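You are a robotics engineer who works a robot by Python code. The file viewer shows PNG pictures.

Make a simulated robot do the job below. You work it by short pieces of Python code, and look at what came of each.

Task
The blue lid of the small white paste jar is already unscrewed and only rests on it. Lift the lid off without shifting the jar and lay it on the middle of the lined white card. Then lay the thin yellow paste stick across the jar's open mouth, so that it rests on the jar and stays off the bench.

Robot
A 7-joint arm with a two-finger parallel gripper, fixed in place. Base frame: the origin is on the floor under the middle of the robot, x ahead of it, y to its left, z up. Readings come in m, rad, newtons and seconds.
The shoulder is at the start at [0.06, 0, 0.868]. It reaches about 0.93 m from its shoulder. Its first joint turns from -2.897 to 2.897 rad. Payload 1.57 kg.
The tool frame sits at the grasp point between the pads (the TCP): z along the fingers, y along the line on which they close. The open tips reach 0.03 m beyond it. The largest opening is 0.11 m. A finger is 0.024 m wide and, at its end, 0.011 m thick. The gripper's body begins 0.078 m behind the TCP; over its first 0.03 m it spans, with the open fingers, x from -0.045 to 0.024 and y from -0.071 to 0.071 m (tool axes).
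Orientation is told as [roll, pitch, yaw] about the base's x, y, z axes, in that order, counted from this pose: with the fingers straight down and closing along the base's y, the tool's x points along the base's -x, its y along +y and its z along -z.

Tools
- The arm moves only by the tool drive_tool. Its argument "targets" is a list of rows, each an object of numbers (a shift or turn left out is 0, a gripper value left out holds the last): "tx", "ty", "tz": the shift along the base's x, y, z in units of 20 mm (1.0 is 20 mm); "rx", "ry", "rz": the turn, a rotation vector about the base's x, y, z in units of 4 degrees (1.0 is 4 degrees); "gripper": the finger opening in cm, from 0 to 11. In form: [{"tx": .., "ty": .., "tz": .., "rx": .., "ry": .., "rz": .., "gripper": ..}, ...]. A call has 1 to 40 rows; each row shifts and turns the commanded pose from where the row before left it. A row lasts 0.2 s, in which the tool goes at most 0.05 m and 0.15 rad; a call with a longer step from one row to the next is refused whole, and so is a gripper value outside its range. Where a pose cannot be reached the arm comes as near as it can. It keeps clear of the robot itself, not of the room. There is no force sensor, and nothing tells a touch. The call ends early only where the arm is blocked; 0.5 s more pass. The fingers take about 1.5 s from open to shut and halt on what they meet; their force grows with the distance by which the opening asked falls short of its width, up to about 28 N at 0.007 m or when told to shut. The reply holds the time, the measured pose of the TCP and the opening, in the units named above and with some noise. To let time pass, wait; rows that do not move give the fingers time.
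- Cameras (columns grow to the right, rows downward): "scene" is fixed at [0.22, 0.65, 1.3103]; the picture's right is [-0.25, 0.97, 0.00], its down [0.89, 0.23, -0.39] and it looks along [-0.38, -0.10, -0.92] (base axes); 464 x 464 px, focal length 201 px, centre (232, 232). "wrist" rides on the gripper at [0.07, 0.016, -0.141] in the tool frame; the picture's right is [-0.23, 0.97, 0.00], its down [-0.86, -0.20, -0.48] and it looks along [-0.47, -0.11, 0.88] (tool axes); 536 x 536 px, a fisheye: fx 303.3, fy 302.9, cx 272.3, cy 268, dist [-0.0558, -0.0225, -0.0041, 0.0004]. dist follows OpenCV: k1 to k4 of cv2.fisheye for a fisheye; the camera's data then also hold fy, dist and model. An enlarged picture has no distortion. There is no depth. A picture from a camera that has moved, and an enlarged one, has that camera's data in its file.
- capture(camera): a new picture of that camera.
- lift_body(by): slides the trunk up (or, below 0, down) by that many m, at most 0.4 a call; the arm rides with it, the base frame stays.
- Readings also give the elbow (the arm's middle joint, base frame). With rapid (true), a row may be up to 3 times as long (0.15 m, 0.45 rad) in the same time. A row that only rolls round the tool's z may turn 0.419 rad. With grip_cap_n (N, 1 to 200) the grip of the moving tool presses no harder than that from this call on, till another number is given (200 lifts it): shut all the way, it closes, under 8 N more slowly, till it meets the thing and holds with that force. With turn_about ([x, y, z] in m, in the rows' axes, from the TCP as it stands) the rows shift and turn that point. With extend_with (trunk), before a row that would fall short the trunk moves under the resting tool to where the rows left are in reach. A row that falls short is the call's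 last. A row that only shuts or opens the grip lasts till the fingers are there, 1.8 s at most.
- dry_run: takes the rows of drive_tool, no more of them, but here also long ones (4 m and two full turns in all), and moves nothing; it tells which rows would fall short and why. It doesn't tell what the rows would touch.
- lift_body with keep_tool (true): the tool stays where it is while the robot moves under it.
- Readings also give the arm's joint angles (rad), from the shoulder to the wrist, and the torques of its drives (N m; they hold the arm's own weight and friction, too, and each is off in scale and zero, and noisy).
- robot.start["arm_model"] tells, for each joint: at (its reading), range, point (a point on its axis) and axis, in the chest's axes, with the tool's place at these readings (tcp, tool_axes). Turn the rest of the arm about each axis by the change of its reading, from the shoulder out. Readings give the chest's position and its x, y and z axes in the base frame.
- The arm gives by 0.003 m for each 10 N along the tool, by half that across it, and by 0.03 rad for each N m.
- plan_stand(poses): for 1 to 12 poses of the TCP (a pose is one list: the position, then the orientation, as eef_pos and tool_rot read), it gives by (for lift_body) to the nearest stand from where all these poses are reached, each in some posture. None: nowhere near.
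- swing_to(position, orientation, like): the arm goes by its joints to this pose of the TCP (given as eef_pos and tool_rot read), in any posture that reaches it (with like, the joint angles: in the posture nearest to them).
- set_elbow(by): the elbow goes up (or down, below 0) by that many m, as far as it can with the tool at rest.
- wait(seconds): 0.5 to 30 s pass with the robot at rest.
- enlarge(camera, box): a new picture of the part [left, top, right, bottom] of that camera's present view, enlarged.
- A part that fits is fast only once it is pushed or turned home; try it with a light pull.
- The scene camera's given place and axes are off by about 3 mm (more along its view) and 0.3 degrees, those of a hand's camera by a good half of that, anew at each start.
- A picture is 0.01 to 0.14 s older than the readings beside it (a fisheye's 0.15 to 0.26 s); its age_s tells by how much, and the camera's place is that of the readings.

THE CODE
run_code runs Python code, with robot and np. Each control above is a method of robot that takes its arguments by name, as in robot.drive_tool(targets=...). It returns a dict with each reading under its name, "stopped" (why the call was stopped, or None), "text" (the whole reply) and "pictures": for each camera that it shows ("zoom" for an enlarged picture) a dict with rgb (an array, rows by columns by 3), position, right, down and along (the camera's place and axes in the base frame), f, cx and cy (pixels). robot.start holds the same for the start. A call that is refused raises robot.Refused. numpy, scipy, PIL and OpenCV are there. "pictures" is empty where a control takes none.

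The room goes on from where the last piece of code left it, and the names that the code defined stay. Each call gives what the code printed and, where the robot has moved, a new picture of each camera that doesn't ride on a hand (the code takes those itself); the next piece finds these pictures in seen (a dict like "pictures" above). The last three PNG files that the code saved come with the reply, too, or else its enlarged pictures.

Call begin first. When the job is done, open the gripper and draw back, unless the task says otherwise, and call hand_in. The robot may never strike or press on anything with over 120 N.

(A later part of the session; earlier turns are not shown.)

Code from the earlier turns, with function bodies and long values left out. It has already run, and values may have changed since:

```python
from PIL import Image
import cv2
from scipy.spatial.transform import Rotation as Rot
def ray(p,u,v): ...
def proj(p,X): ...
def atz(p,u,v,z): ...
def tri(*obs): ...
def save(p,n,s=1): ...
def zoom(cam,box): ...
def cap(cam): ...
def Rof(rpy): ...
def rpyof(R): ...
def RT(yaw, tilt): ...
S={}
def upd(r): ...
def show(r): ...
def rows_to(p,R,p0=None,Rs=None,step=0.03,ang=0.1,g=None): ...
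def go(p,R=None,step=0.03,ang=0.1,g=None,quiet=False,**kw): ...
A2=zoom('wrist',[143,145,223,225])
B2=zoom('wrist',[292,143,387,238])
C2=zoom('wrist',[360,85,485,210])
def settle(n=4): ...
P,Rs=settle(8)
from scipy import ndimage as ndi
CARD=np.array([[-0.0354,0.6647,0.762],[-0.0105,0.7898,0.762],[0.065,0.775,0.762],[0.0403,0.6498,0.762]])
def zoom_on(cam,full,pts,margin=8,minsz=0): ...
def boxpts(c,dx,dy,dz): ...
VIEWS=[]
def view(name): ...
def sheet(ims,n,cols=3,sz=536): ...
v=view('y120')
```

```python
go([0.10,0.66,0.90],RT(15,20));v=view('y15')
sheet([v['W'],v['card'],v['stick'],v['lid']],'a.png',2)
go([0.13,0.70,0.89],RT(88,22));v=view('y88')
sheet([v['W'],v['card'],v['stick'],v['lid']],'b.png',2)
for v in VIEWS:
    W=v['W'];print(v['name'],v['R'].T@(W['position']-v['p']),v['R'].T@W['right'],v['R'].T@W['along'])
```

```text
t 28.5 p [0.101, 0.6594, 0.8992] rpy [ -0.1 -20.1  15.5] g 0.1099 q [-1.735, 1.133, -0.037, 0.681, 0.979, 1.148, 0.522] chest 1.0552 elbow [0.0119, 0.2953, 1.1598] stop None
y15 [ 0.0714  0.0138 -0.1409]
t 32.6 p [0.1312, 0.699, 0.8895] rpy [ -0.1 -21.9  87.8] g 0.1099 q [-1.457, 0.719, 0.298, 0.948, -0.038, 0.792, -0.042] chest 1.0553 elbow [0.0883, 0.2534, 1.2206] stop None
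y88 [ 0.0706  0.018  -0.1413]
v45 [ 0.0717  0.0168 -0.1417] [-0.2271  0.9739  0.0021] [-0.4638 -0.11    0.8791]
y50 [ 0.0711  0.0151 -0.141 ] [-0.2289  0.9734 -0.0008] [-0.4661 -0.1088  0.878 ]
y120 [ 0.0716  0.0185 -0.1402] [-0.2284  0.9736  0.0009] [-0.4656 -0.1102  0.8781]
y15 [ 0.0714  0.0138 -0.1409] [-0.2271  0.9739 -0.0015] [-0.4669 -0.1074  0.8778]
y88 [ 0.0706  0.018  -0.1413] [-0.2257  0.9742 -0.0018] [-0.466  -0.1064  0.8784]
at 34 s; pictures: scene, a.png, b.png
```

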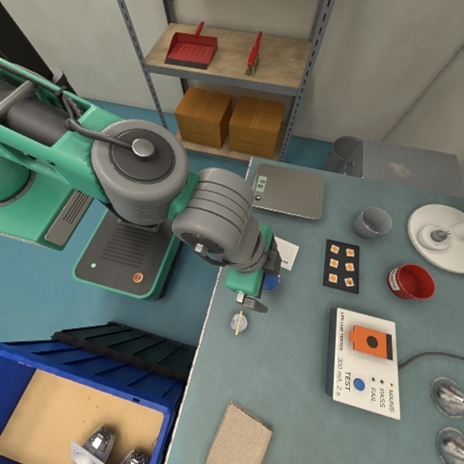

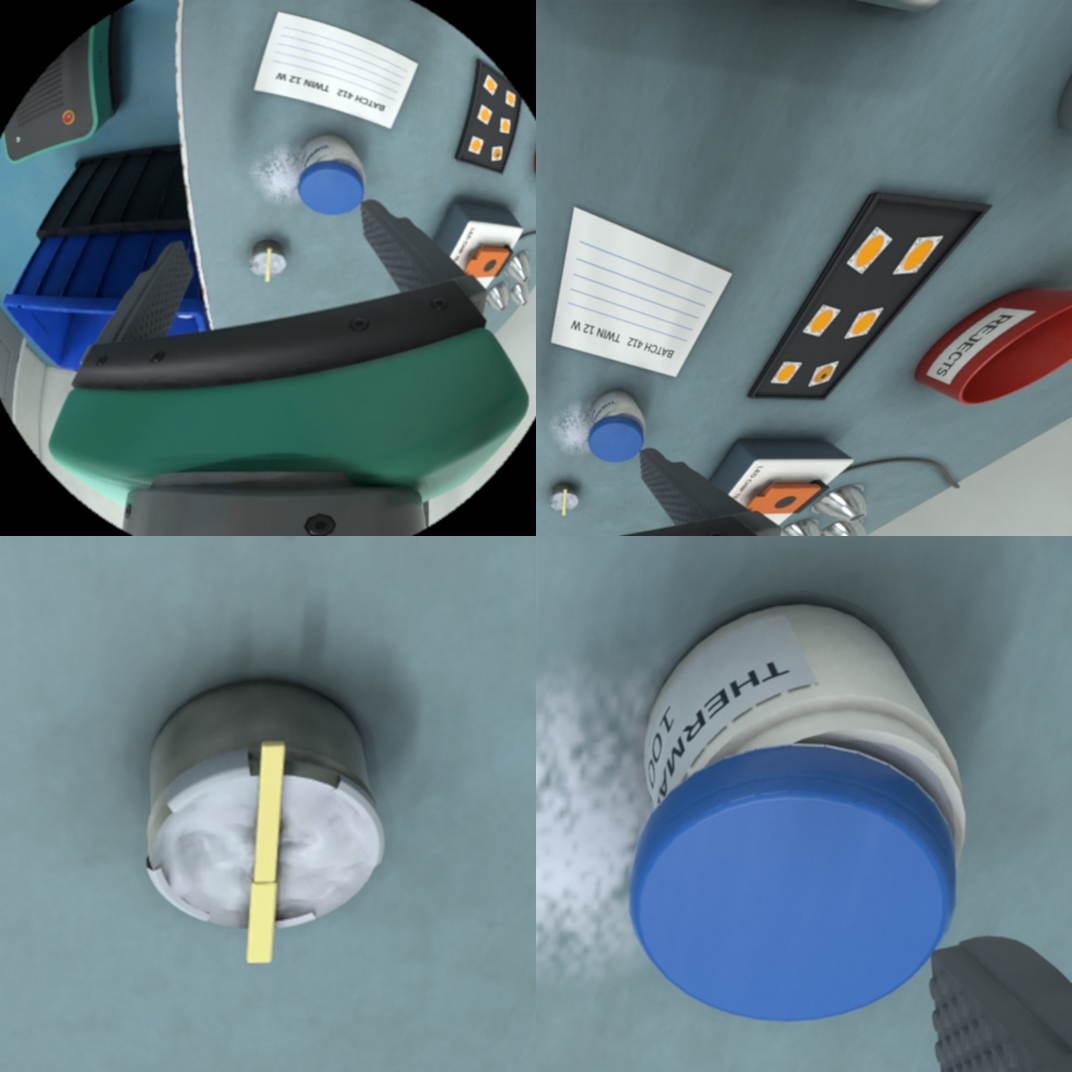

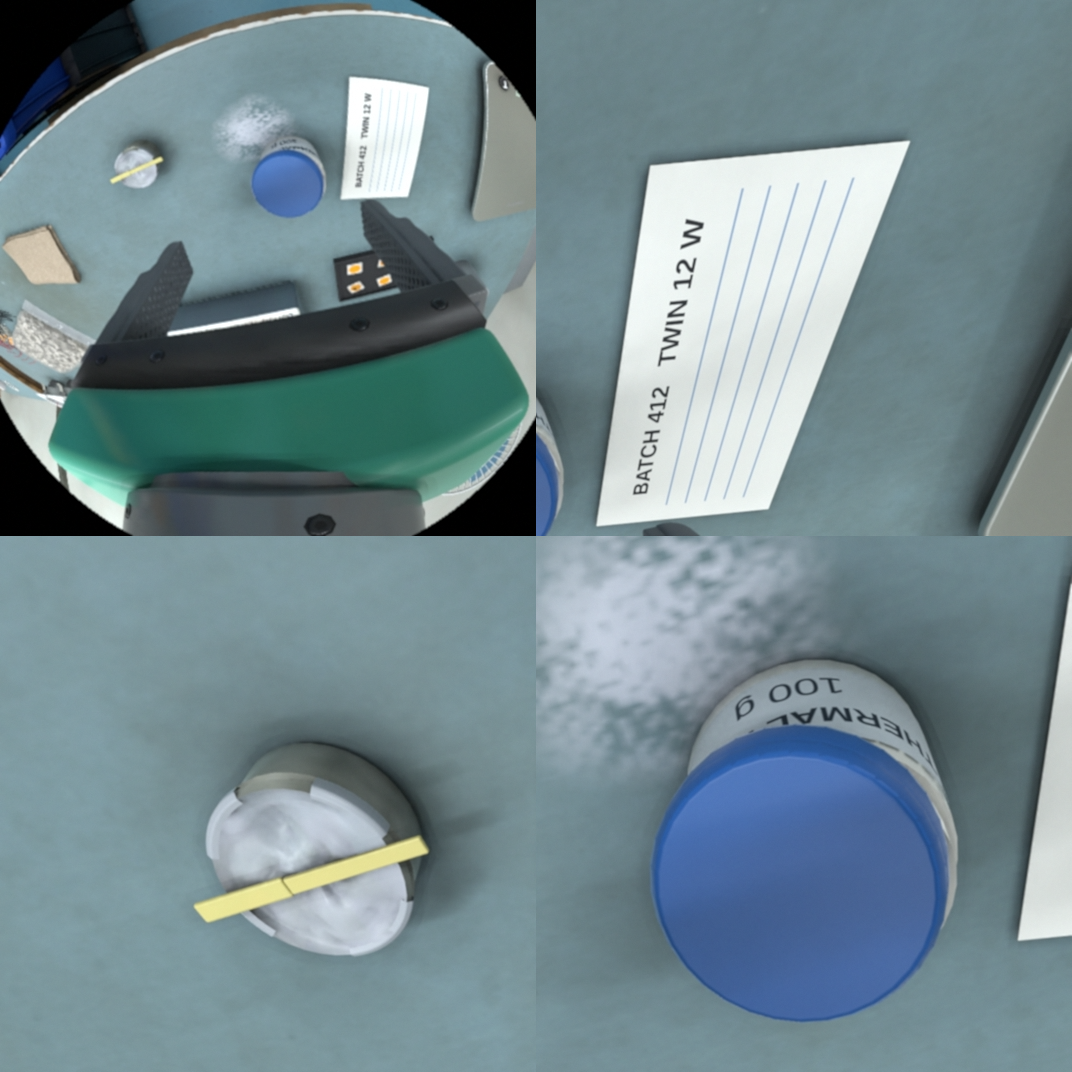

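```python
from scipy.optimize import least_squares
def subcontour(score,thr,seed=None,up=3):
    s=cv2.resize(score.astype(np.float32),None,fx=up,fy=up,interpolation=cv2.INTER_CUBIC)
    m=(s>thr).astype(np.uint8)
    m=cv2.morphologyEx(m,cv2.MORPH_CLOSE,np.ones((13,13),np.uint8))
    n,lab,st,cen=cv2.connectedComponentsWithStats(m)
    k=1+np.argmax(st[1:,4]) if seed is None else lab[int(seed[1]*up),int(seed[0]*up)]
    cs,_=cv2.findContours((lab==k).astype(np.uint8),cv2.RETR_EXTERNAL,cv2.CHAIN_APPROX_NONE)
    c=max(cs,key=len)[:,0,:].astype(float)
    return (c+0.5)/up   # pixel-edge coordinates
def yel(p):
    a=cv2.GaussianBlur(p['rgb'].astype(np.float32),(0,0),0.7);return (a[...,0]+a[...,1])/2-a[...,2]
def blu(p):
    a=cv2.GaussianBlur(p['rgb'].astype(np.float32),(0,0),0.7);return (a[...,2]-(a[...,0]+a[...,1])/2)/(a.sum(2)/3+10)
def card_corners(p,guess):
    g=cv2.GaussianBlur(p['rgb'][...,0].astype(np.float32),(0,0),0.8)
    L=[]
    for i in range(4):
        a,b=np.array(guess[i],float),np.array(guess[(i+1)%4],float);t=(b-a)/np.linalg.norm(b-a);n=np.array([-t[1],t[0]])
        if (np.mean(guess,0)-a)@n<0:n=-n
        P=[]
        for s in np.linspace(.05,.95,60):
            c=a+(b-a)*s;ds=np.arange(-5,5.01,.1);pts=c[None]+ds[:,None]*n
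            val=ndi.map_coordinates(g,[pts[:,1]-.5,pts[:,0]-.5],order=1)
            if val[-1]<170: continue
            th=(val[-1]+val[0])/2;k=np.argmax(val>th);P.append(pts[k])
        vx,vy,x0,y0=cv2.fitLine(np.array(P,np.float32),cv2.DIST_HUBER,0,.01,.01)[:,0]
        L.append(np.cross([x0,y0,1],[x0+vx,y0+vy,1]))
    out=[]
    for i in range(4):
        x=np.cross(L[i-1],L[i]);out.append(x[:2]/x[2])
    return np.array(out)
G={'y50':[(662,169),(706,374),(621,435),(546,300)],'y120':[(1000,217),(727,492),(554,433),(802,99)],'y15':[(574,207),(732,273),(676,377),(552,343)],'y88':[(910,141),(768,509),(597,526),(650,165)]}
for v in VIEWS:
    if v['name'] in G: g=np.array(G[v['name']])-[536,0]
    else: v['card']=C2;g=np.array([(614,317),(260,685),(42,715),(250,362)])/1.5
    v['cc']=card_corners(v['card'],g);print(v['name'],(v['cc']-g).round(1).tolist())
    v['sc']=subcontour(yel(v['stick']),28)
    v['lc']=subcontour(blu(v['lid']),0.36)
ims=[]
for v in VIEWS:
    for k,c in(('stick','sc'),('lid','lc')):
        a=v[k]['rgb'].copy()
        for x,y in v[c]: a[int(y),int(x)]=(255,0,0)
        ims.append(a)
sheet(ims,'a.png',4,400)
```

```text
v45 [[1.7, -1.0], [-0.0, 0.1], [-1.0, 1.0], [0.5, 0.3]]
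y50 [[-0.3, -1.4], [0.1, 0.5], [-0.2, 0.4], [-0.8, 1.2]]
y120 [[1.0, 0.5], [0.3, 1.2], [-0.6, 0.7], [0.4, -0.1]]
y15 [[0.3, -0.1], [0.2, 0.8], [-0.1, -0.1], [-1.0, -0.6]]
y88 [[0.5, -0.2], [0.4, 0.1], [-0.6, 0.4], [0.2, 0.6]]
at 34 s; pictures: a.png
```

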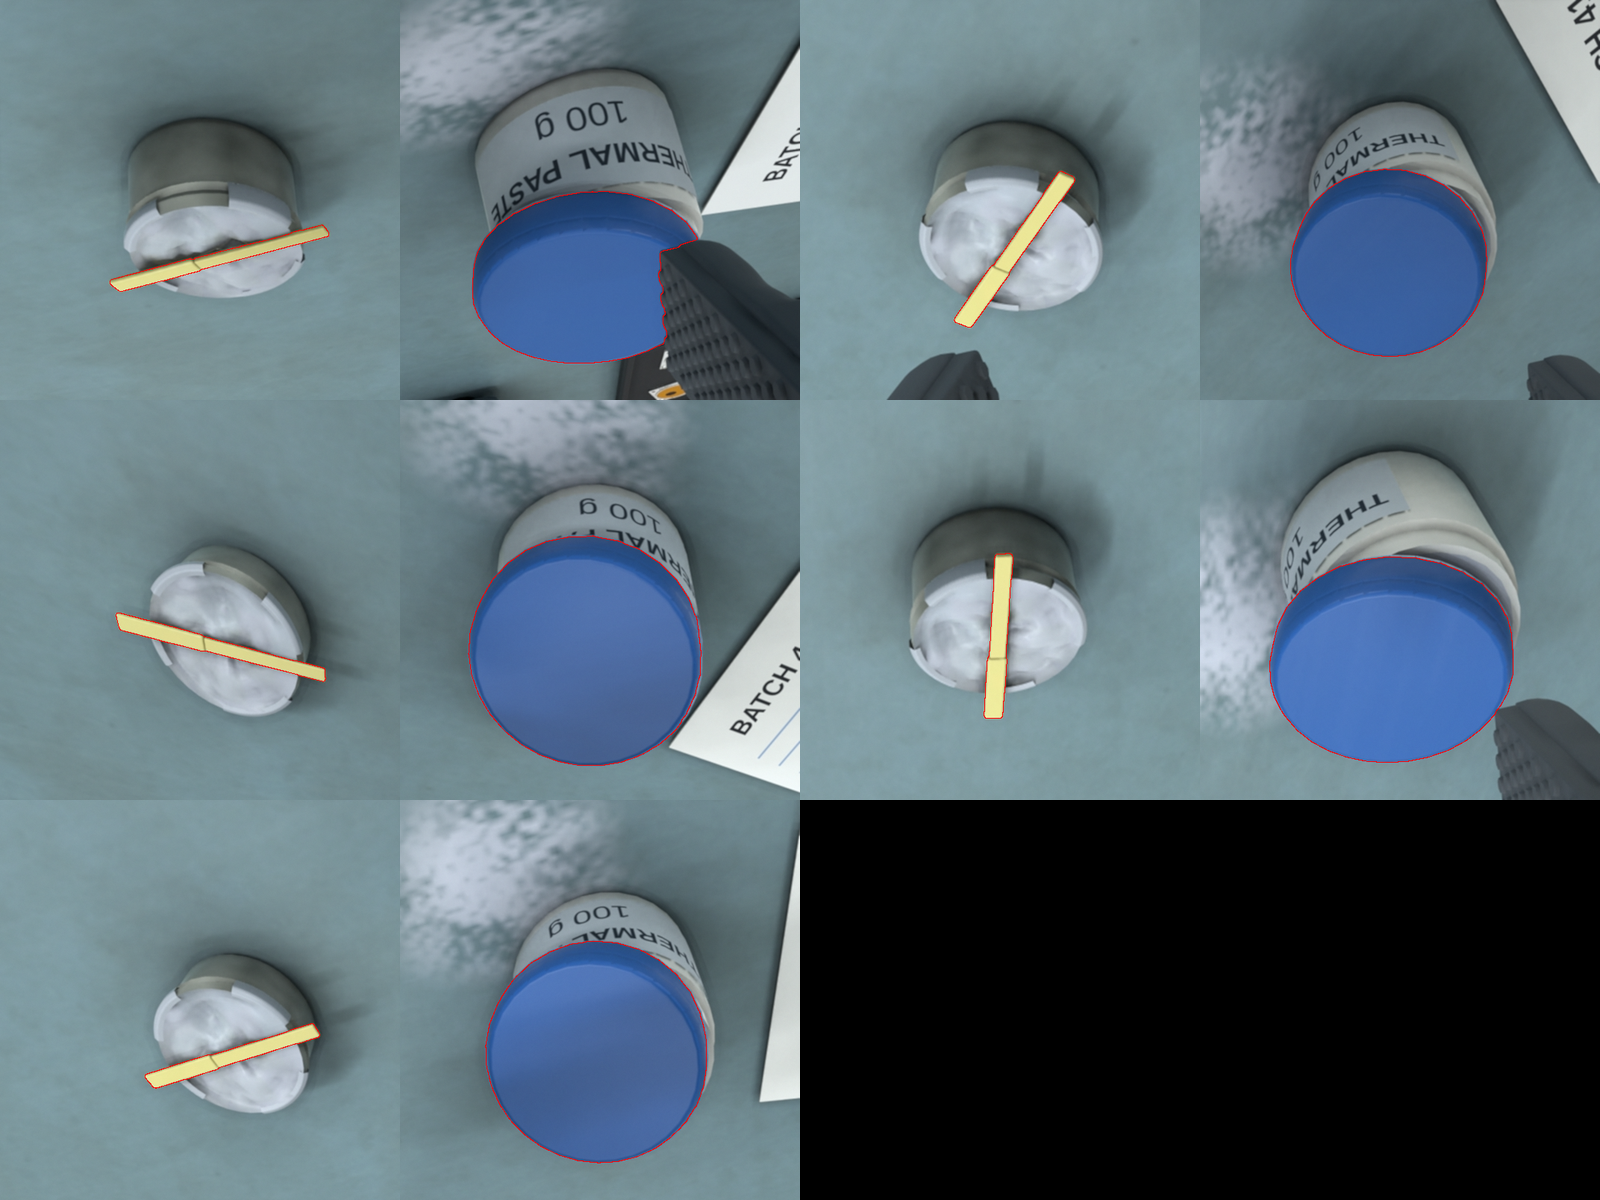

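```python
TH=np.linspace(0,2*np.pi,36,endpoint=False);DIRS=np.c_[np.cos(TH),np.sin(TH)]
def camax(p): 
    M=np.c_[p['right'],p['down'],p['along']];u,s,vt=np.linalg.svd(M);return u@vt
MC=Rot.from_matrix([v['R'].T@camax(v['W']) for v in VIEWS]).mean().as_matrix()
TC=np.mean([v['R'].T@(v['W']['position']-v['p']) for v in VIEWS],0)
def corr(p,e,v=None):
    # e: mount error (3 shift, 3 turn) in the camera's own axes; v: take the pose from the readings instead
    M=camax(p);o=np.array(p['position'])
    if v is not None: M=v['R']@MC;o=v['p']+v['R']@TC
    q=dict(p);q['position']=o+M@e[:3];M=M@Rot.from_rotvec(e[3:6]).as_matrix()
    q['right'],q['down'],q['along']=M.T
    return q
def circ(c,n,r,N=180):
    n=np.array(n)/np.linalg.norm(n);a=np.cross([0,1,0],n);a/=np.linalg.norm(a);b=np.cross(n,a)
    t=np.linspace(0,2*np.pi,N,endpoint=False)
    return np.array(c)+r*(np.cos(t)[:,None]*a+np.sin(t)[:,None]*b)
def lidpts(l):
    c=l[:3];n=np.array([l[3],l[4],1.]);n/=np.linalg.norm(n);R,H=l[5],l[6]
    return np.vstack([circ(c,n,R-0.0012),circ(c-n*0.0022,n,R),circ(c-n*H,n,R)])
def stickpts(s):
    c=s[:3];M=Rot.from_euler('xyz',[0,s[4],s[3]]).as_matrix();L,w1,w2,t=s[5:9]
    P=[[-L/2,a*w1/2,b*t/2] for a in(-1,1) for b in(-1,1)]+[[x,a*w2/2,b*t/2] for a in(-1,1) for b in(-1,1) for x in (L/2,L*0.1)]
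    return c+np.array(P)@M.T
def sup(uv): return (uv@DIRS.T).max(0)
def resid(x,useread,views,prior=True):
    e=x[:6];card=np.c_[x[6:14].reshape(4,2),np.full(4,x[14])];l=x[15:22];s=x[22:31];out=[]
    for i,v in enumerate(views):
        vv=v if useread else None
        p=corr(v['card'],e,vv);out.append(((proj(p,card)-v['cc'])/p['f']*0.25e3).ravel())
        p=corr(v['stick'],e,vv);out.append((sup(proj(p,stickpts(s)))-sup(v['sc']))/p['f']*0.23e3*0.35)
        p=corr(v['lid'],e,vv);r=(sup(proj(p,lidpts(l)))-sup(v['lc']))/p['f']*0.21e3*0.35
        if v['name']=='v45': r=r*(DIRS[:,0]<0.3)
        out.append(r)
    out.append(e[:3]/0.002*0.2);out.append(e[3:]/0.003*0.2)
    return np.concatenate(out)
x0=np.r_[np.zeros(6),CARD[:,:2].ravel(),0.762,0.112,0.712,0.81,0.1,0,0.026,0.01,0.226,0.668,0.786,0,0,0.053,0.003,0.004,0.001]
SOL={}
for ur in (False,True):
    so=least_squares(resid,x0,args=(ur,VIEWS),x_scale=np.r_[np.full(31,0.001)]);x=so.x;SOL[ur]=x
    print('readings' if ur else 'camera',' rms',np.sqrt(np.mean(so.fun**2)))
    print(' e',x[:6]);print(' card',x[6:15]);print(' lid',x[15:22]);print(' stick',x[22:31])
```

```text
camera  rms 0.13089177879819444
 e [-0.0025 -0.0022  0.0013  0.0028  0.0057 -0.0035]
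 card [-0.033   0.6634 -0.0087  0.7908  0.0675  0.7762  0.0432  0.6489  0.7575]
 lid [ 0.1158  0.7123  0.8064  0.1969 -0.2266  0.0274  0.0095]
 stick [ 0.2309  0.6689  0.7799  0.0046 -0.0059  0.0531  0.0034  0.0041  0.0006]
readings  rms 0.20845016246944556
 e [ 0.0013 -0.0014  0.0084  0.0027 -0.0061  0.0003]
 card [-0.0277  0.6682 -0.0027  0.7906  0.0705  0.7758  0.0457  0.6533  0.7618]
 lid [ 0.1165  0.7137  0.8094  0.2102 -0.222   0.0264  0.0097]
 stick [ 0.2273  0.6706  0.7834 -0.0052 -0.0047  0.0514  0.0032  0.0041  0.0007]
at 34 s; pictures: none, as the robot has not moved
```

```python
def grip(g,**kw):
    r=upd(robot.drive_tool(targets=[dict(gripper=g)],**kw));r=upd(robot.wait(seconds=0.8));return r
def toolpt(p,X,R=None,t=None):
    R=S['R'] if R is None else R;t=S['p'] if t is None else t
    return t+np.array(X)@R.T
FING=[]
for g in (11,6,2.0,0):
    r=grip(g);W=cap('wrist');w=r['gripper_width']
    zs=[zoom_on('wrist',W,toolpt(W,[[0.0,sg*(w/2+0.002),0.026]]),minsz=70) for sg in(-1,1)]
    FING.append(dict(w=w,W=W,z=zs,p=S['p'].copy(),R=S['R'].copy()));print(w,S['p'],W['position'])
sheet([FING[0]['z'][0],FING[0]['z'][1],FING[1]['z'][0],FING[1]['z'][1]],'a.png',2)
sheet([FING[2]['z'][0],FING[2]['z'][1],FING[3]['z'][0],FING[3]['W']],'b.png',2)
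```

```text
0.1099 [0.1313 0.6992 0.8895] [0.1083 0.5817 0.9941]
0.0603 [0.1314 0.699  0.8899] [0.109  0.5806 0.9955]
0.0199 [0.1314 0.6992 0.8897] [0.109  0.5808 0.9953]
0.0 [0.1313 0.6994 0.8895] [0.109  0.581  0.9951]
at 40 s; pictures: scene, a.png, b.png
```

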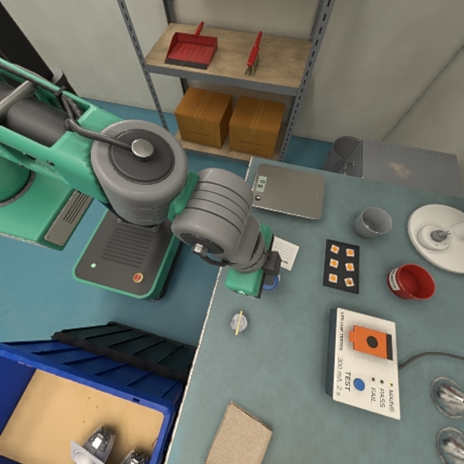

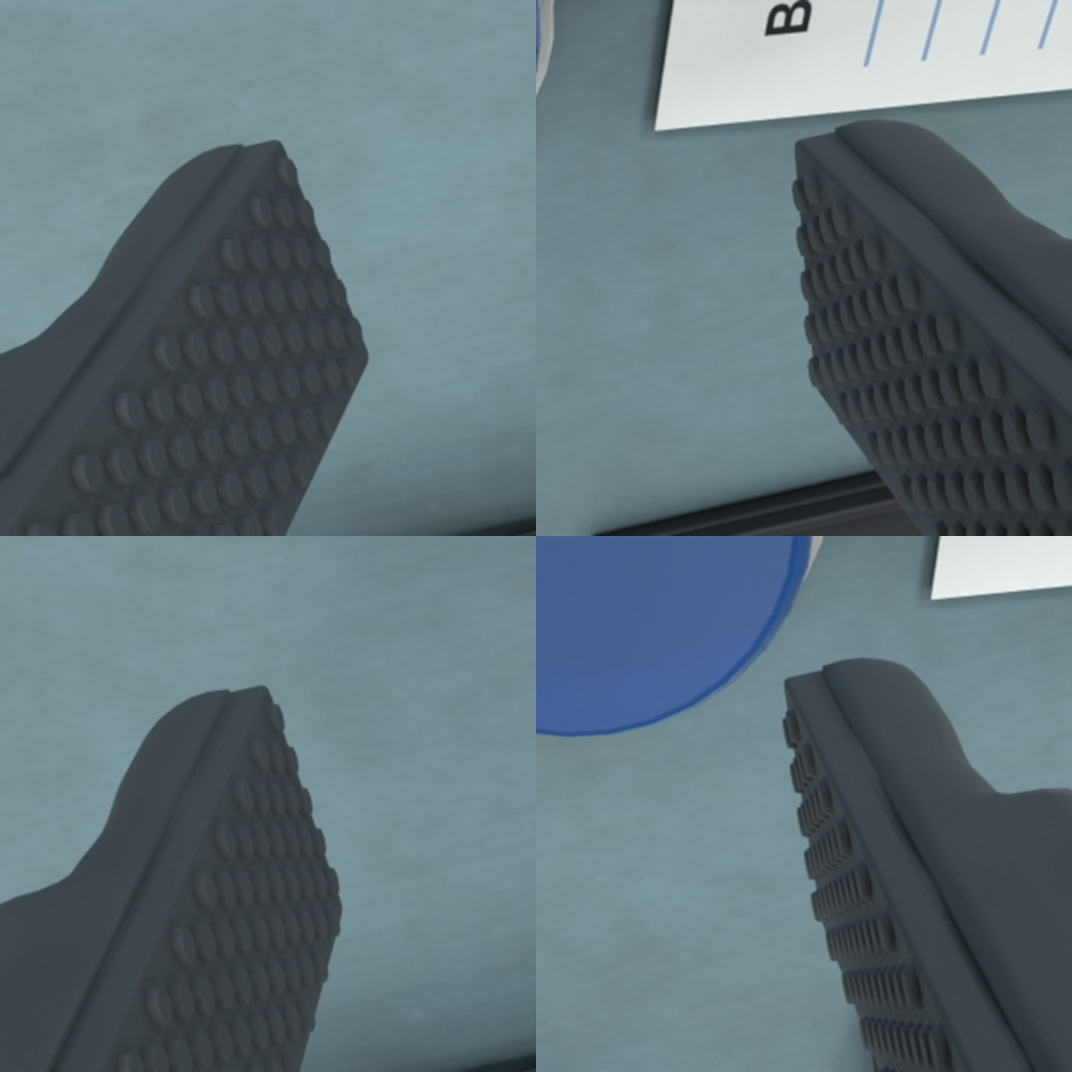

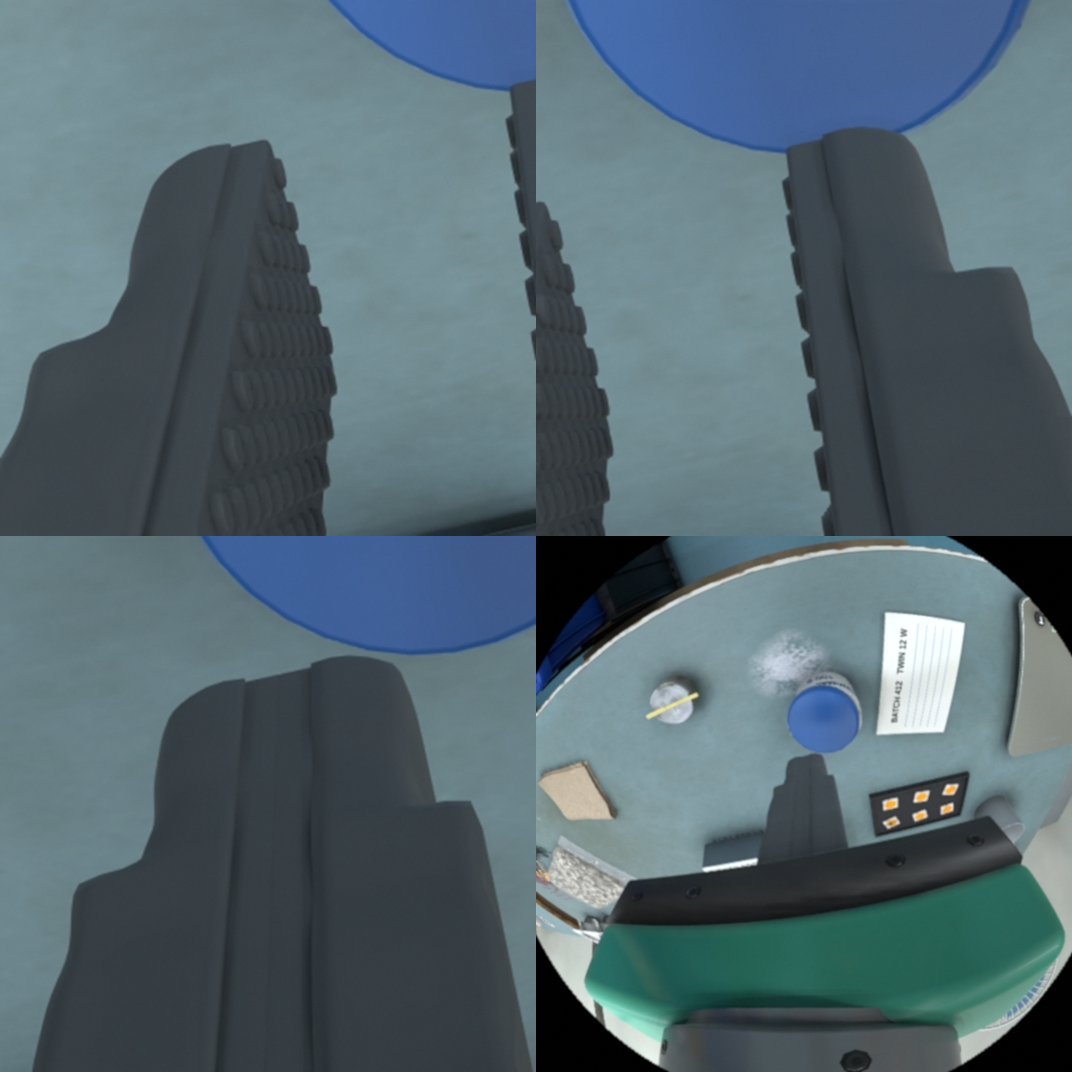

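```python
fobs=[(0,0,278.5,140),(0,1,260,141),(1,0,266.5,149),(1,1,249,143),(2,0,267.5,140),(2,1,251,149),(3,0,277,140)]
def camproj(p,X): X=np.atleast_2d(X);return np.c_[p['cx']+p['f']*X[:,0]/X[:,2],p['cy']+p['f']*X[:,1]/X[:,2]]
def fres(x):
    yd=MC.T@np.array([x[3],1,x[4]]);yd/=np.linalg.norm(yd);o=[]
    for i,k,u,v in fobs:
        X=x[:3]+yd*(2*k-1)*(FING[i]['w']/2+(x[5] if i<3 else 0))
        o.append(camproj(FING[i]['z'][k],X)[0]-[u,v])
    return np.r_[np.concatenate(o),x[3:5]/0.003*0.5]
so=least_squares(fres,np.r_[MC.T@(np.array([0.012,0,0.03])-TC),0,0,0],x_scale=0.001)
print(so.x,so.fun.round(1));TIPC=so.x[:3].copy()
print('near corner in tool frame by nominal mount',TC+MC@TIPC,'TC',TC)
e=SOL[False][:6];print('by fitted mount',TC+MC@(e[:3]+Rot.from_rotvec(e[3:]).as_matrix()@TIPC))
p=FING[0]['z'][0];d=MC@np.array([(368.5-p['cx'])/p['f'],(357-p['cy'])/p['f'],1]);n=TC+MC@TIPC
print('far corner',TC+d*((n[2]-TC[2])/d[2]))
grip(11)
go([0.12,0.62,1.0],RT(88,22));v=view('far88')
sheet([v['W'],v['card'],v['stick'],v['lid']],'a.png',2)
go([0.14,0.735,0.865],RT(88,22));v=view('near88')
sheet([v['W'],v['card'],v['stick'],v['lid']],'b.png',2)
```

```text
[-0.0022 -0.028   0.1762  0.0005 -0.0035  0.001 ] [ 0.7 -0.  -0.5  0.4 -2.2  0.8  0.5  0.3  0.4 -0.1 -1.3 -0.9  2.2 -0.5
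  0.1 -0.6]
near corner in tool frame by nominal mount [0.0137 0.0008 0.0271] TC [ 0.0713  0.0165 -0.141 ]
by fitted mount [ 0.0158 -0.0004  0.0294]
far corner [-0.0096 -0.0551  0.0271]
t 44.6 p [0.1181, 0.6189, 1.002] rpy [  0.  -21.9  88.3] g 0.1097 q [-1.459, 0.295, 0.335, 1.258, -0.044, 0.866, -0.042] chest 1.0552 elbow [0.08, 0.1655, 1.3121] stop None
far88 [ 0.0705  0.0165 -0.1418]
t 47.5 p [0.1402, 0.7367, 0.8648] rpy [  0.2 -22.   88.2] g 0.1097 q [-1.443, 0.962, 0.209, 0.721, -0.058, 0.867, -0.045] chest 1.0553 elbow [0.0986, 0.284, 1.1704] stop None
near88 [ 0.0721  0.0173 -0.1416]
at 49 s; pictures: scene, a.png, b.png
```

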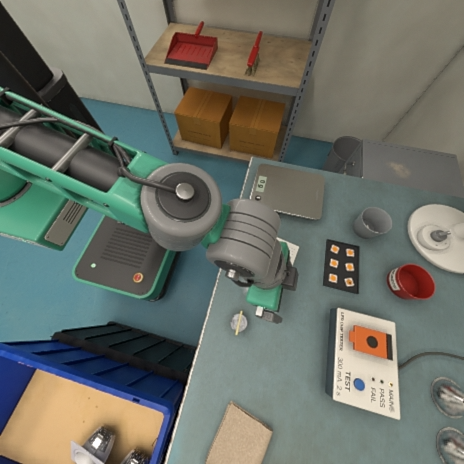

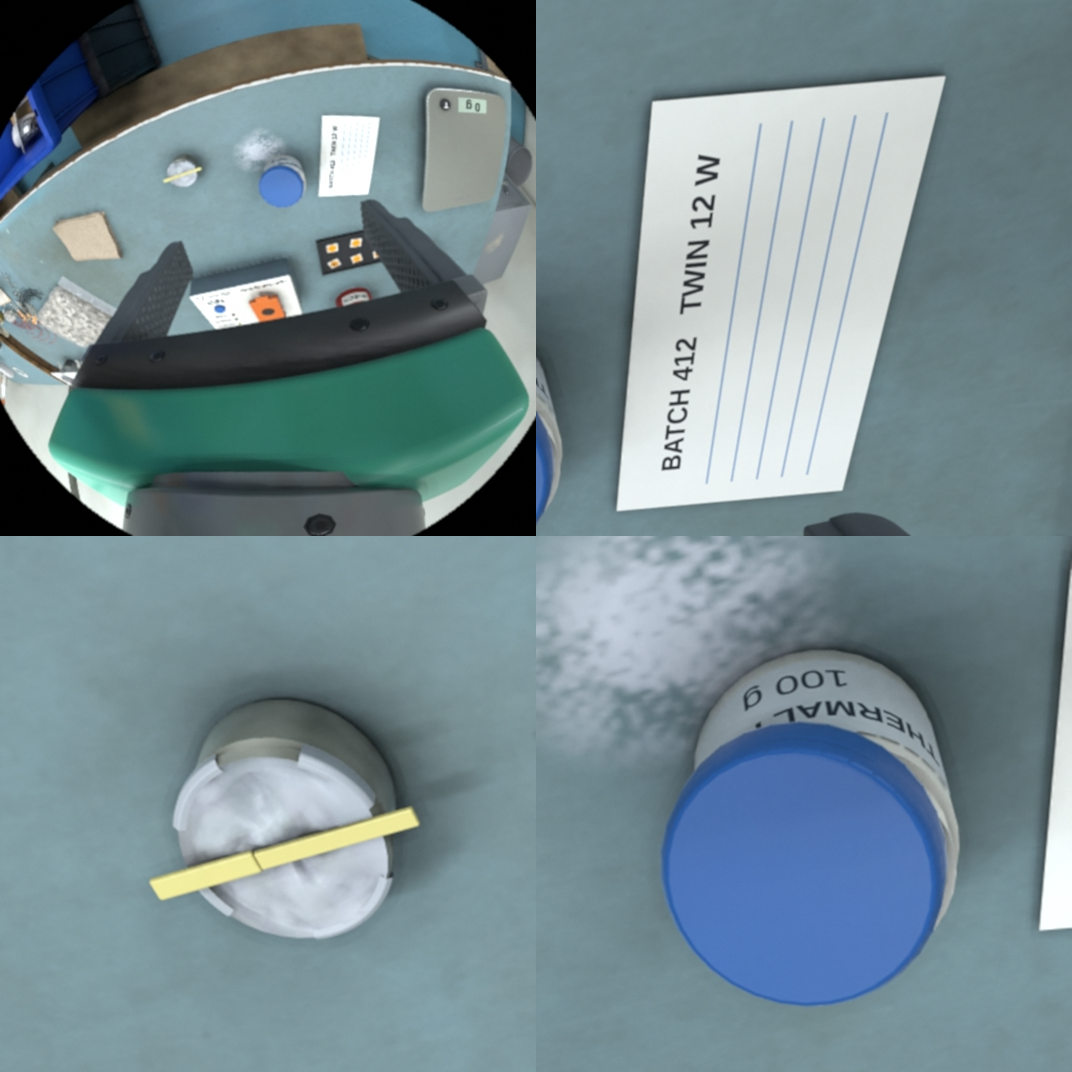

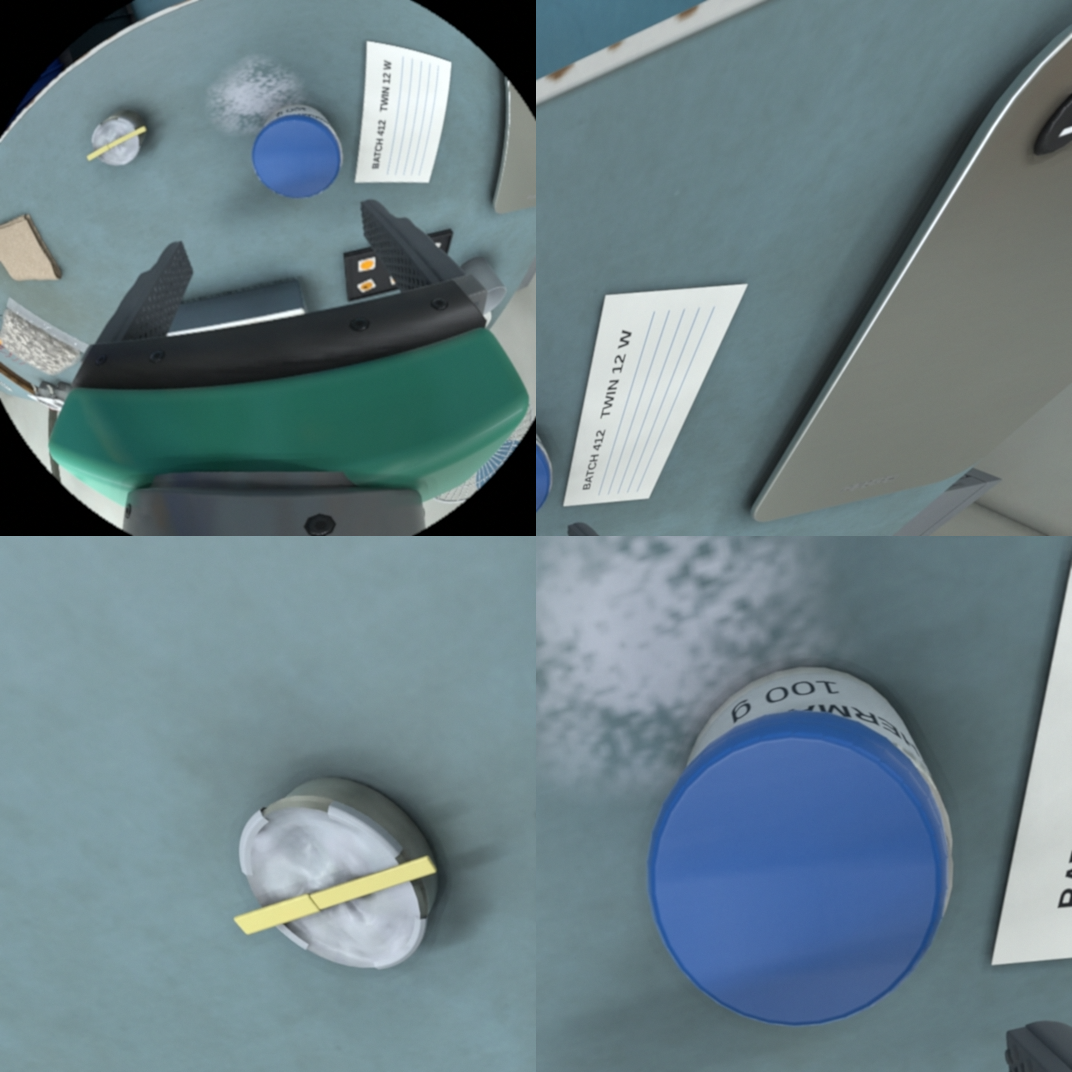

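```python
G['far88']=[(946,76),(843,490),(617,511),(653,101)];G['near88']=[(747,284),(650,498),(564,506),(606,295)]
for v in VIEWS[-2:]:
    g=np.array(G[v['name']])-[536,0];v['cc']=card_corners(v['card'],g);v['sc']=subcontour(yel(v['stick']),28);v['lc']=subcontour(blu(v['lid']),0.36)
def resid2(x,useread,views,sp,sr):
    e=x[:6];card=np.c_[x[6:14].reshape(4,2),np.full(4,x[14])];l=x[15:22];s=x[22:31];out=[]
    for i,v in enumerate(views):
        vv=v if useread else None;d=x[31+6*i:37+6*i];ee=e+d
        p=corr(v['card'],ee,vv);out.append(((proj(p,card)-v['cc'])/p['f']*0.25e3).ravel()/0.15)
        p=corr(v['stick'],ee,vv);out.append((sup(proj(p,stickpts(s)))-sup(v['sc']))/p['f']*0.23e3*0.35/0.1)
        p=corr(v['lid'],ee,vv);r=(sup(proj(p,lidpts(l)))-sup(v['lc']))/p['f']*0.21e3*0.35/0.1
        if v['name']=='v45': r=r*(DIRS[:,0]<0.3)
        out.append(r);out.append(d[:3]/sp);out.append(d[3:]/sr)
    out.append(e[:3]/0.002);out.append(e[3:]/0.003)
    return np.concatenate(out)
SOL2={}
for ur in (False,True):
    so=least_squares(resid2,np.r_[SOL[ur],np.zeros(6*len(VIEWS))],args=(ur,VIEWS,0.001,0.002),x_scale=0.001);x=so.x;SOL2[ur]=x
    print('readings' if ur else 'camera',' chi2',np.sum(so.fun**2),len(so.fun))
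    print(' e',x[:6]);print(' card',x[6:15],np.linalg.norm(np.diff(x[6:12].reshape(3,2),axis=0),axis=1));print(' lid',x[15:22]);print(' stick',x[22:31]);print(x[31:].reshape(-1,6)*1000)
    e=x[:6];print('tip',TC+MC@(e[:3]+Rot.from_rotvec(e[3:]).as_matrix()@TIPC))
```

```text
camera  chi2 55.28683622176932 608
 e [-0.0005  0.0001  0.0011  0.0027 -0.0015 -0.0017]
 card [-0.0317  0.6642 -0.0068  0.7898  0.0684  0.775   0.0435  0.6494  0.762 ] [0.128  0.0766]
 lid [ 0.1157  0.7116  0.8104  0.2025 -0.2291  0.0271  0.0095]
 stick [ 0.2295  0.6681  0.7839 -0.0007 -0.004   0.0526  0.0034  0.004   0.0008]
[[ 0.325   0.7869  0.0418 -0.3194 -0.8256  0.5549]
 [ 0.1314 -0.5969 -0.1273  0.3194 -0.3178 -0.9896]
 [ 0.1492 -0.0263  0.0172 -0.5228  1.2468  0.3113]
 [-0.0133  0.1905 -0.0249  0.894   0.1729 -0.0174]
 [-0.0433 -0.5646 -0.3943  0.3408 -0.6696 -0.3322]
 [ 0.0758  0.3588 -0.2452 -1.1945 -0.1127  0.341 ]
 [-0.7378 -0.118   1.0008  1.6957 -0.1804 -0.6265]]
tip [ 0.0137 -0.      0.0282]
readings  chi2 60.94146862838316 608
 e [-0.0003  0.0015  0.0024  0.0028 -0.0013 -0.002 ]
 card [-0.0307  0.6662 -0.0059  0.7916  0.0691  0.7768  0.0444  0.6514  0.7626] [0.1278 0.0764]
 lid [ 0.1164  0.7136  0.8109  0.2033 -0.2288  0.027   0.0095]
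 stick [ 0.2301  0.6702  0.7845 -0.0003 -0.0042  0.0525  0.0034  0.004   0.0008]
[[-0.0223  0.2682  0.1348  1.0304 -2.0258 -0.6942]
 [-0.1038 -0.1455  0.4026  0.151  -0.6073  0.331 ]
 [ 0.3578 -0.9818  0.3652 -0.3828  0.4239  1.0534]
 [-0.4846  0.1634 -0.2194  0.4205  0.7111 -0.6195]
 [ 1.1348  0.1841 -0.2131  0.511   1.7197 -1.1159]
 [-0.385   1.2303 -0.2205 -1.5977 -1.5839  0.4967]
 [-0.5598 -0.3393  0.3453  1.1146  0.785  -0.3331]]
tip [ 0.0119 -0.0002  0.0286]
at 49 s; pictures: none, as the robot has not moved
```

```python
X=SOL2[False];E=X[:6].copy()
for i,v in enumerate(VIEWS): v['ee']=E+X[31+6*i:37+6*i]
VN={v['name']:v for v in VIEWS}
bp={'y15':[(795,604),(720,622),(665,672),(860,620)],'y88':[(815,660),(750,680),(700,735),(880,680)],'y120':[(800,649),(730,668),(680,720),(870,665)],'y50':[(820,672),(760,683),(710,720),(870,688)]}
P=np.array([atz(corr(VN[k]['lid'],VN[k]['ee']),u-536,w-536,0.7625) for k in bp for u,w in bp[k]])
so=least_squares(lambda c:np.linalg.norm(P[:,:2]-c[:2],axis=1)-c[2],[0.112,0.715,0.026]);print(so.x,so.fun*1000);JC=so.x[:2];JR=so.x[2]
def overlay(p,curves,s=2):
    a=cv2.resize(p['rgb'],None,fx=s,fy=s,interpolation=cv2.INTER_CUBIC)
    for P,col in curves:
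        for u,w in proj(p,P)*s:
            if abs(u)<1e4 and abs(w)<1e4: cv2.circle(a,(int(u),int(w)),1,col,-1)
    return a
cur=[(circ([*JC,z],[0,0,1],r,90),c) for z,r,c in((0.762,JR,(255,0,0)),(0.792,JR,(0,255,0)),(0.802,0.0235,(255,255,0)))]
sheet([overlay(corr(VN[k]['lid'],VN[k]['ee']),cur) for k in('y15','y50','v45','y120')],'a.png',2,700)
for rel in (17,20,23):
    Rp=RT(131.5,17+rel);Rq=RT(93,rel)
    ps=[[*(np.array([0.116,0.7125,0.802])-Rp@[0.008,0,0.03]),*rpyof(Rp)],[*(np.array([0.018,0.72,0.763])-Rq@[0.008,0,0.03]),*rpyof(Rq)]]
    rows=rows_to(ps[0][:3],Rp,step=1,ang=3)+rows_to(ps[1][:3],Rq,p0=ps[0][:3],Rs=Rp,step=1,ang=3)
    print(rel,robot.plan_stand(poses=[list(map(float,p)) for p in ps])['text'],robot.dry_run(targets=rows)['text'])
```

```text
[0.1082 0.7181 0.0253] [-0.3033  0.6243  0.8716 -0.3506 -0.3498 -0.2409 -0.0314 -1.01    0.2798
  0.078   0.0266  0.6266 -0.1986 -0.5929 -0.3146  0.8851]
17 by: 0.0 every row is in reach
20 by: 0.0 every row is in reach
23 by: 0.0 every row is in reach
at 49 s; pictures: scene, a.png
```

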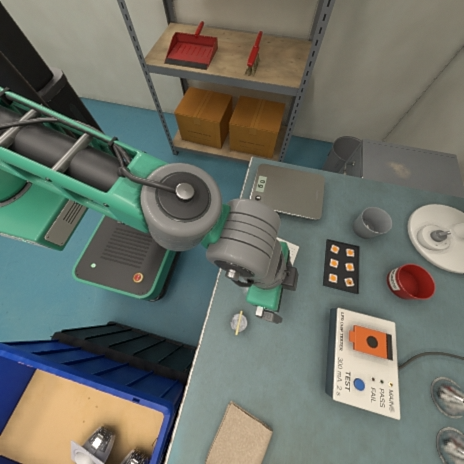

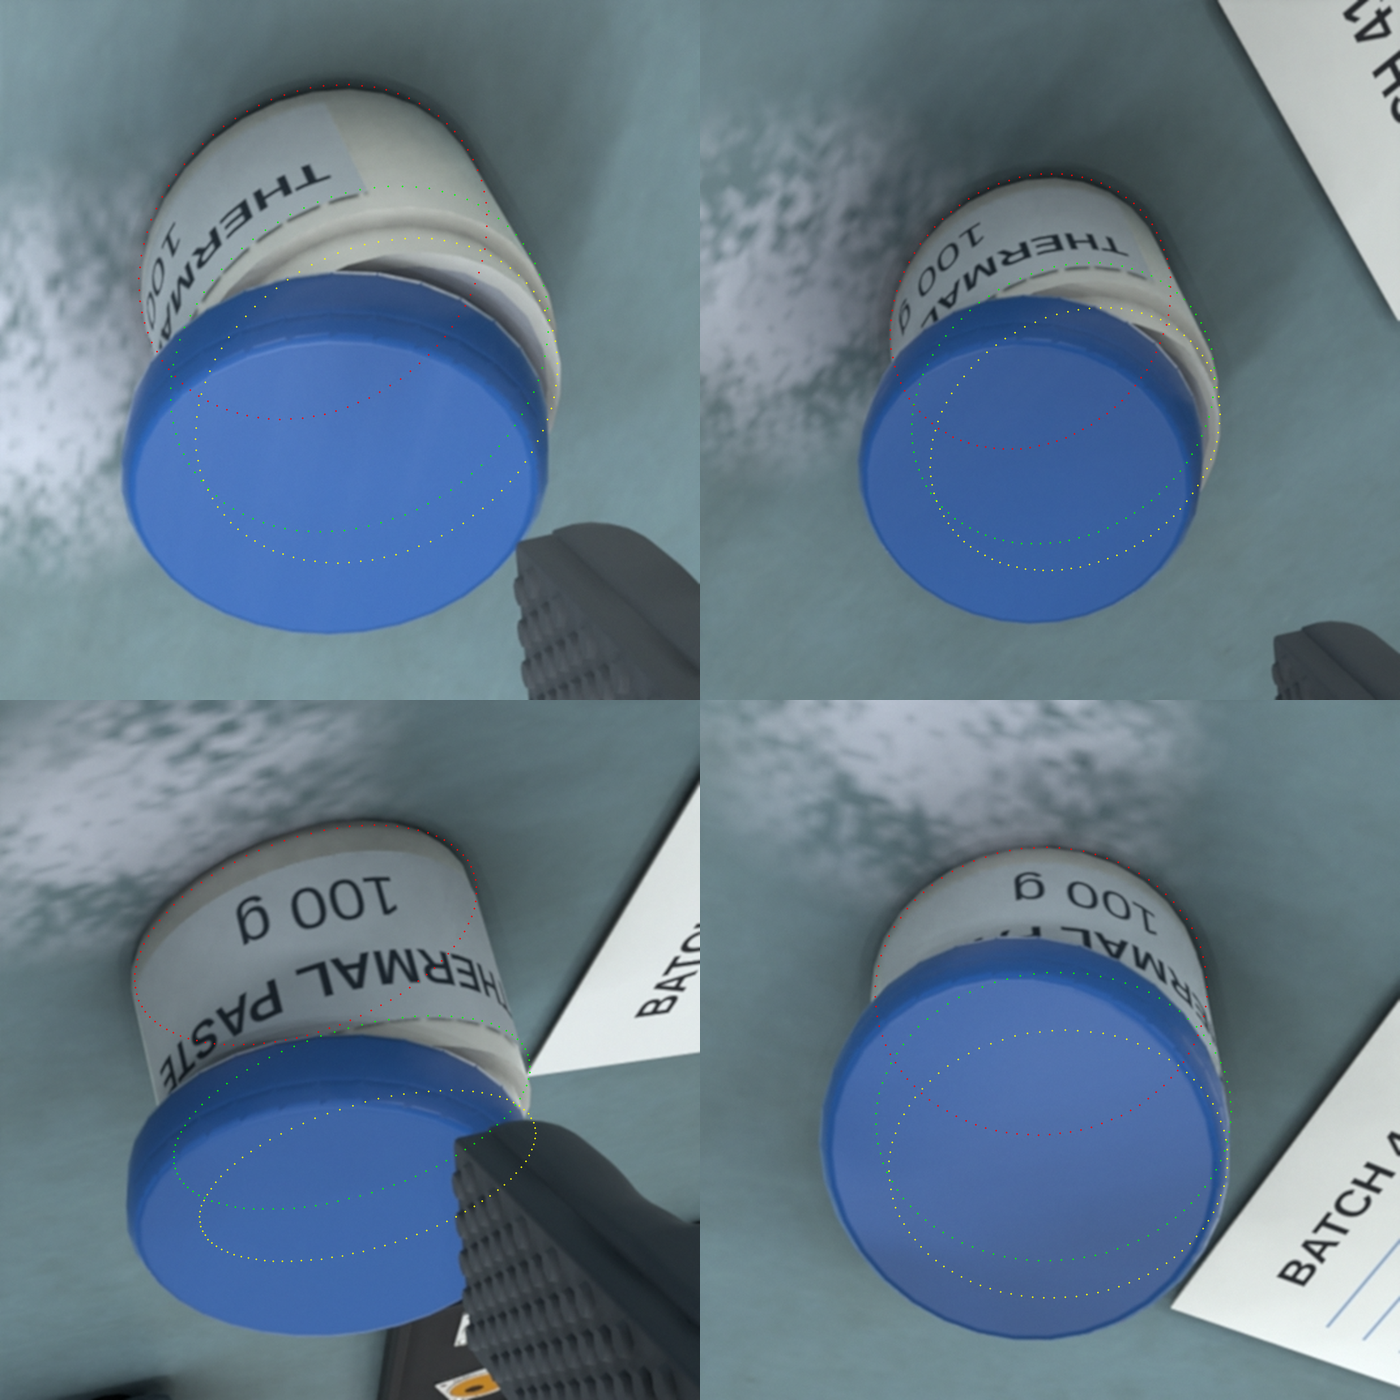

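```python
for i in range(1,4):
    a,b=[cv2.cvtColor(FING[j]['W']['rgb'][60:200,100:440],cv2.COLOR_RGB2GRAY).astype(np.float32) for j in(i-1,i)]
    print(cv2.phaseCorrelate(a,b)[0],proj(FING[i]['W'],[0.05,0.7,0.762])-proj(FING[i-1]['W'],[0.05,0.7,0.762]))
LP=X[15:22].copy();SP=X[22:31].copy();CARD=np.c_[X[6:14].reshape(4,2),np.full(4,X[14])]
ln=np.array([LP[3],LP[4],1.]);ln/=np.linalg.norm(ln)
lyaw=np.degrees(np.arctan2(-ln[1],-ln[0]));ltilt=np.degrees(np.arccos(ln[2]));print(lyaw,ltilt)
REL=19
Rp=RT(lyaw,ltilt+REL)
ld=RT(lyaw,ltilt)[:,0];print(ld,ld@ln)
TIPT=np.array([0.0125,0,0.0285])
tipgoal=LP[:3]-ln*(LP[6]-0.0013)+ld*0.005
print(tipgoal)
go(S['p']+[0,-0.02,0.025])
go(tipgoal+ln*0.035-Rp@TIPT,Rp,g=7.6)
upd(robot.wait(seconds=1));W=cap('wrist')
z=zoom_on('wrist',W,boxpts([0.112,0.714,0.80],0.03,0.03,0.03),margin=10)
sheet([W,z],'a.png',2,700)
```

```text
(-0.1920081619523728, -0.43373751699550667) [[ 0.3367 -0.8074]]
(-0.017427567504398667, -0.1451226935739811) [[ 0.0673 -0.0621]]
(-0.05886252305450057, -0.1090313840307715) [[ 0.0466 -0.0531]]
131.46794416556855 17.0017809095331
[ 0.6333 -0.7166 -0.2924] 3.0670812859223684e-16
[0.1173 0.7098 0.8011]
t 49.4 p [0.1412, 0.7154, 0.8891] rpy [  0.  -22.1  88.1] g 0.1097 q [-1.438, 0.808, 0.262, 0.85, -0.058, 0.836, -0.051] chest 1.0552 elbow [0.0962, 0.2665, 1.2091] stop None
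t 51.5 p [0.1286, 0.696, 0.8659] rpy [ -0.2 -35.9 131.3] g 0.0761 q [-1.222, 0.852, 0.316, 0.862, -0.695, 0.642, -0.51] chest 1.0553 elbow [0.1516, 0.2592, 1.1849] stop None
at 53 s; pictures: scene, a.png
```

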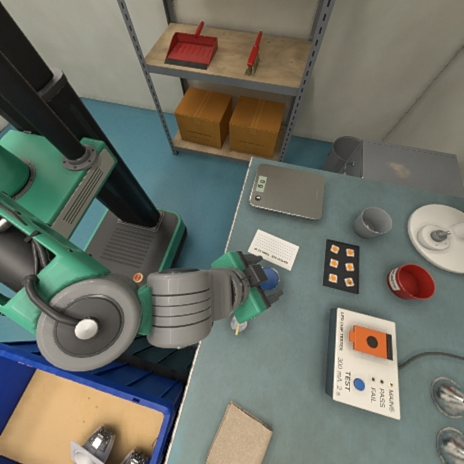

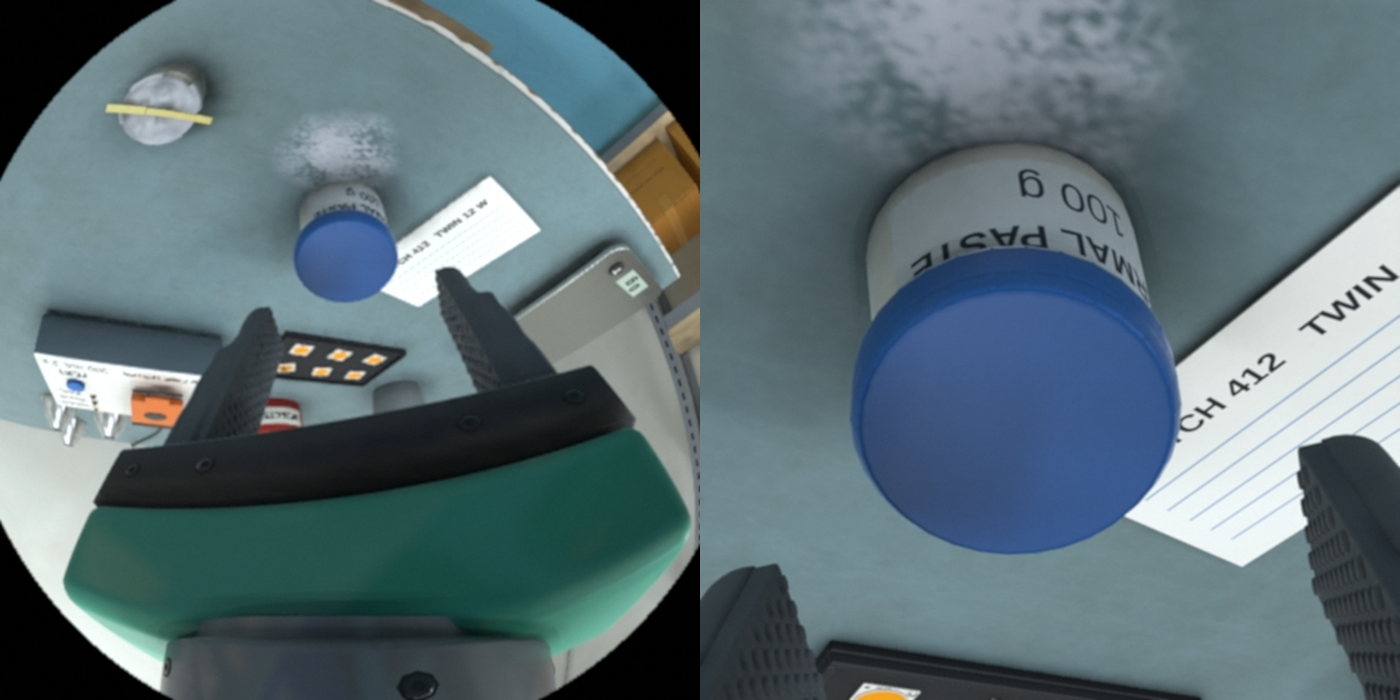

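```python
def locate(W,items,sp=0.001,sr=0.002):
    # items: list of (picture, function(corrected picture)->residuals in sigma)
    f=lambda d:np.concatenate([fn(corr(p,E+d)) for p,fn in items]+[d[:3]/sp,d[3:]/sr])
    so=least_squares(f,np.zeros(6),x_scale=0.001)
    q=corr(W,E+so.x);M=camax(q)
    return dict(ee=E+so.x,d=so.x,chi=float(np.sum(so.fun**2)),tip=q['position']+M@TIPC,M=M,o=q['position'],R=M@MT.T)
# camera axes in the tool frame, with the mount error
MT=MC@Rot.from_rotvec(E[3:]).as_matrix()
def sil_item(p,c,pts,mask=1,dist=0.2):
    return (p,lambda q:(sup(proj(q,pts))-sup(c))/q['f']*dist*1e3*0.35/0.1*mask)
def lid_check(mask=1):
    upd(robot.wait(seconds=0.8));W=cap('wrist')
    z=zoom_on('wrist',W,boxpts([0.114,0.713,0.80],0.028,0.028,0.02),margin=8)
    lc=subcontour(blu(z),0.36)
    L=locate(W,[sil_item(z,lc,lidpts(LP),mask)])
    A=RT(lyaw,ltilt)
    print('chi',round(L['chi'],1),'d',L['d']*1000,'tip-goal in lid axes (back, side, down) mm',A.T@(L['tip']-tipgoal)*1000,'rot err',np.degrees(Rot.from_matrix(L['R']@Rp.T).as_rotvec()))
    return W,z,L
W,z,L=lid_check()
go(S['p']+(tipgoal+ln*0.013-L['tip']),Rp,step=0.008)
W,z,L=lid_check()
sheet([W,overlay(corr(z,L['ee']),[(lidpts(LP),(255,0,0))])],'a.png',2,700)
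```

```text
chi 6.4 d [ 0.8495  0.8812  0.6553 -0.5417  0.524  -0.0161] tip-goal in lid axes (back, side, down) mm [  0.4819   1.6599 -35.2869] rot err [-0.0176 -0.0593  0.0196]
t 54.4 p [0.1253, 0.7034, 0.8438] rpy [  0.  -35.9 131.5] g 0.0761 q [-1.23, 0.925, 0.302, 0.813, -0.691, 0.634, -0.517] chest 1.0553 elbow [0.1562, 0.2696, 1.1691] stop None
chi 23.1 d [ 0.2736  0.9883 -0.4963  0.3011 -0.2446 -0.3649] tip-goal in lid axes (back, side, down) mm [ -0.0146  -0.2885 -12.7859] rot err [ 0.0594 -0.1667  0.0513]
at 55 s; pictures: scene, a.png
```

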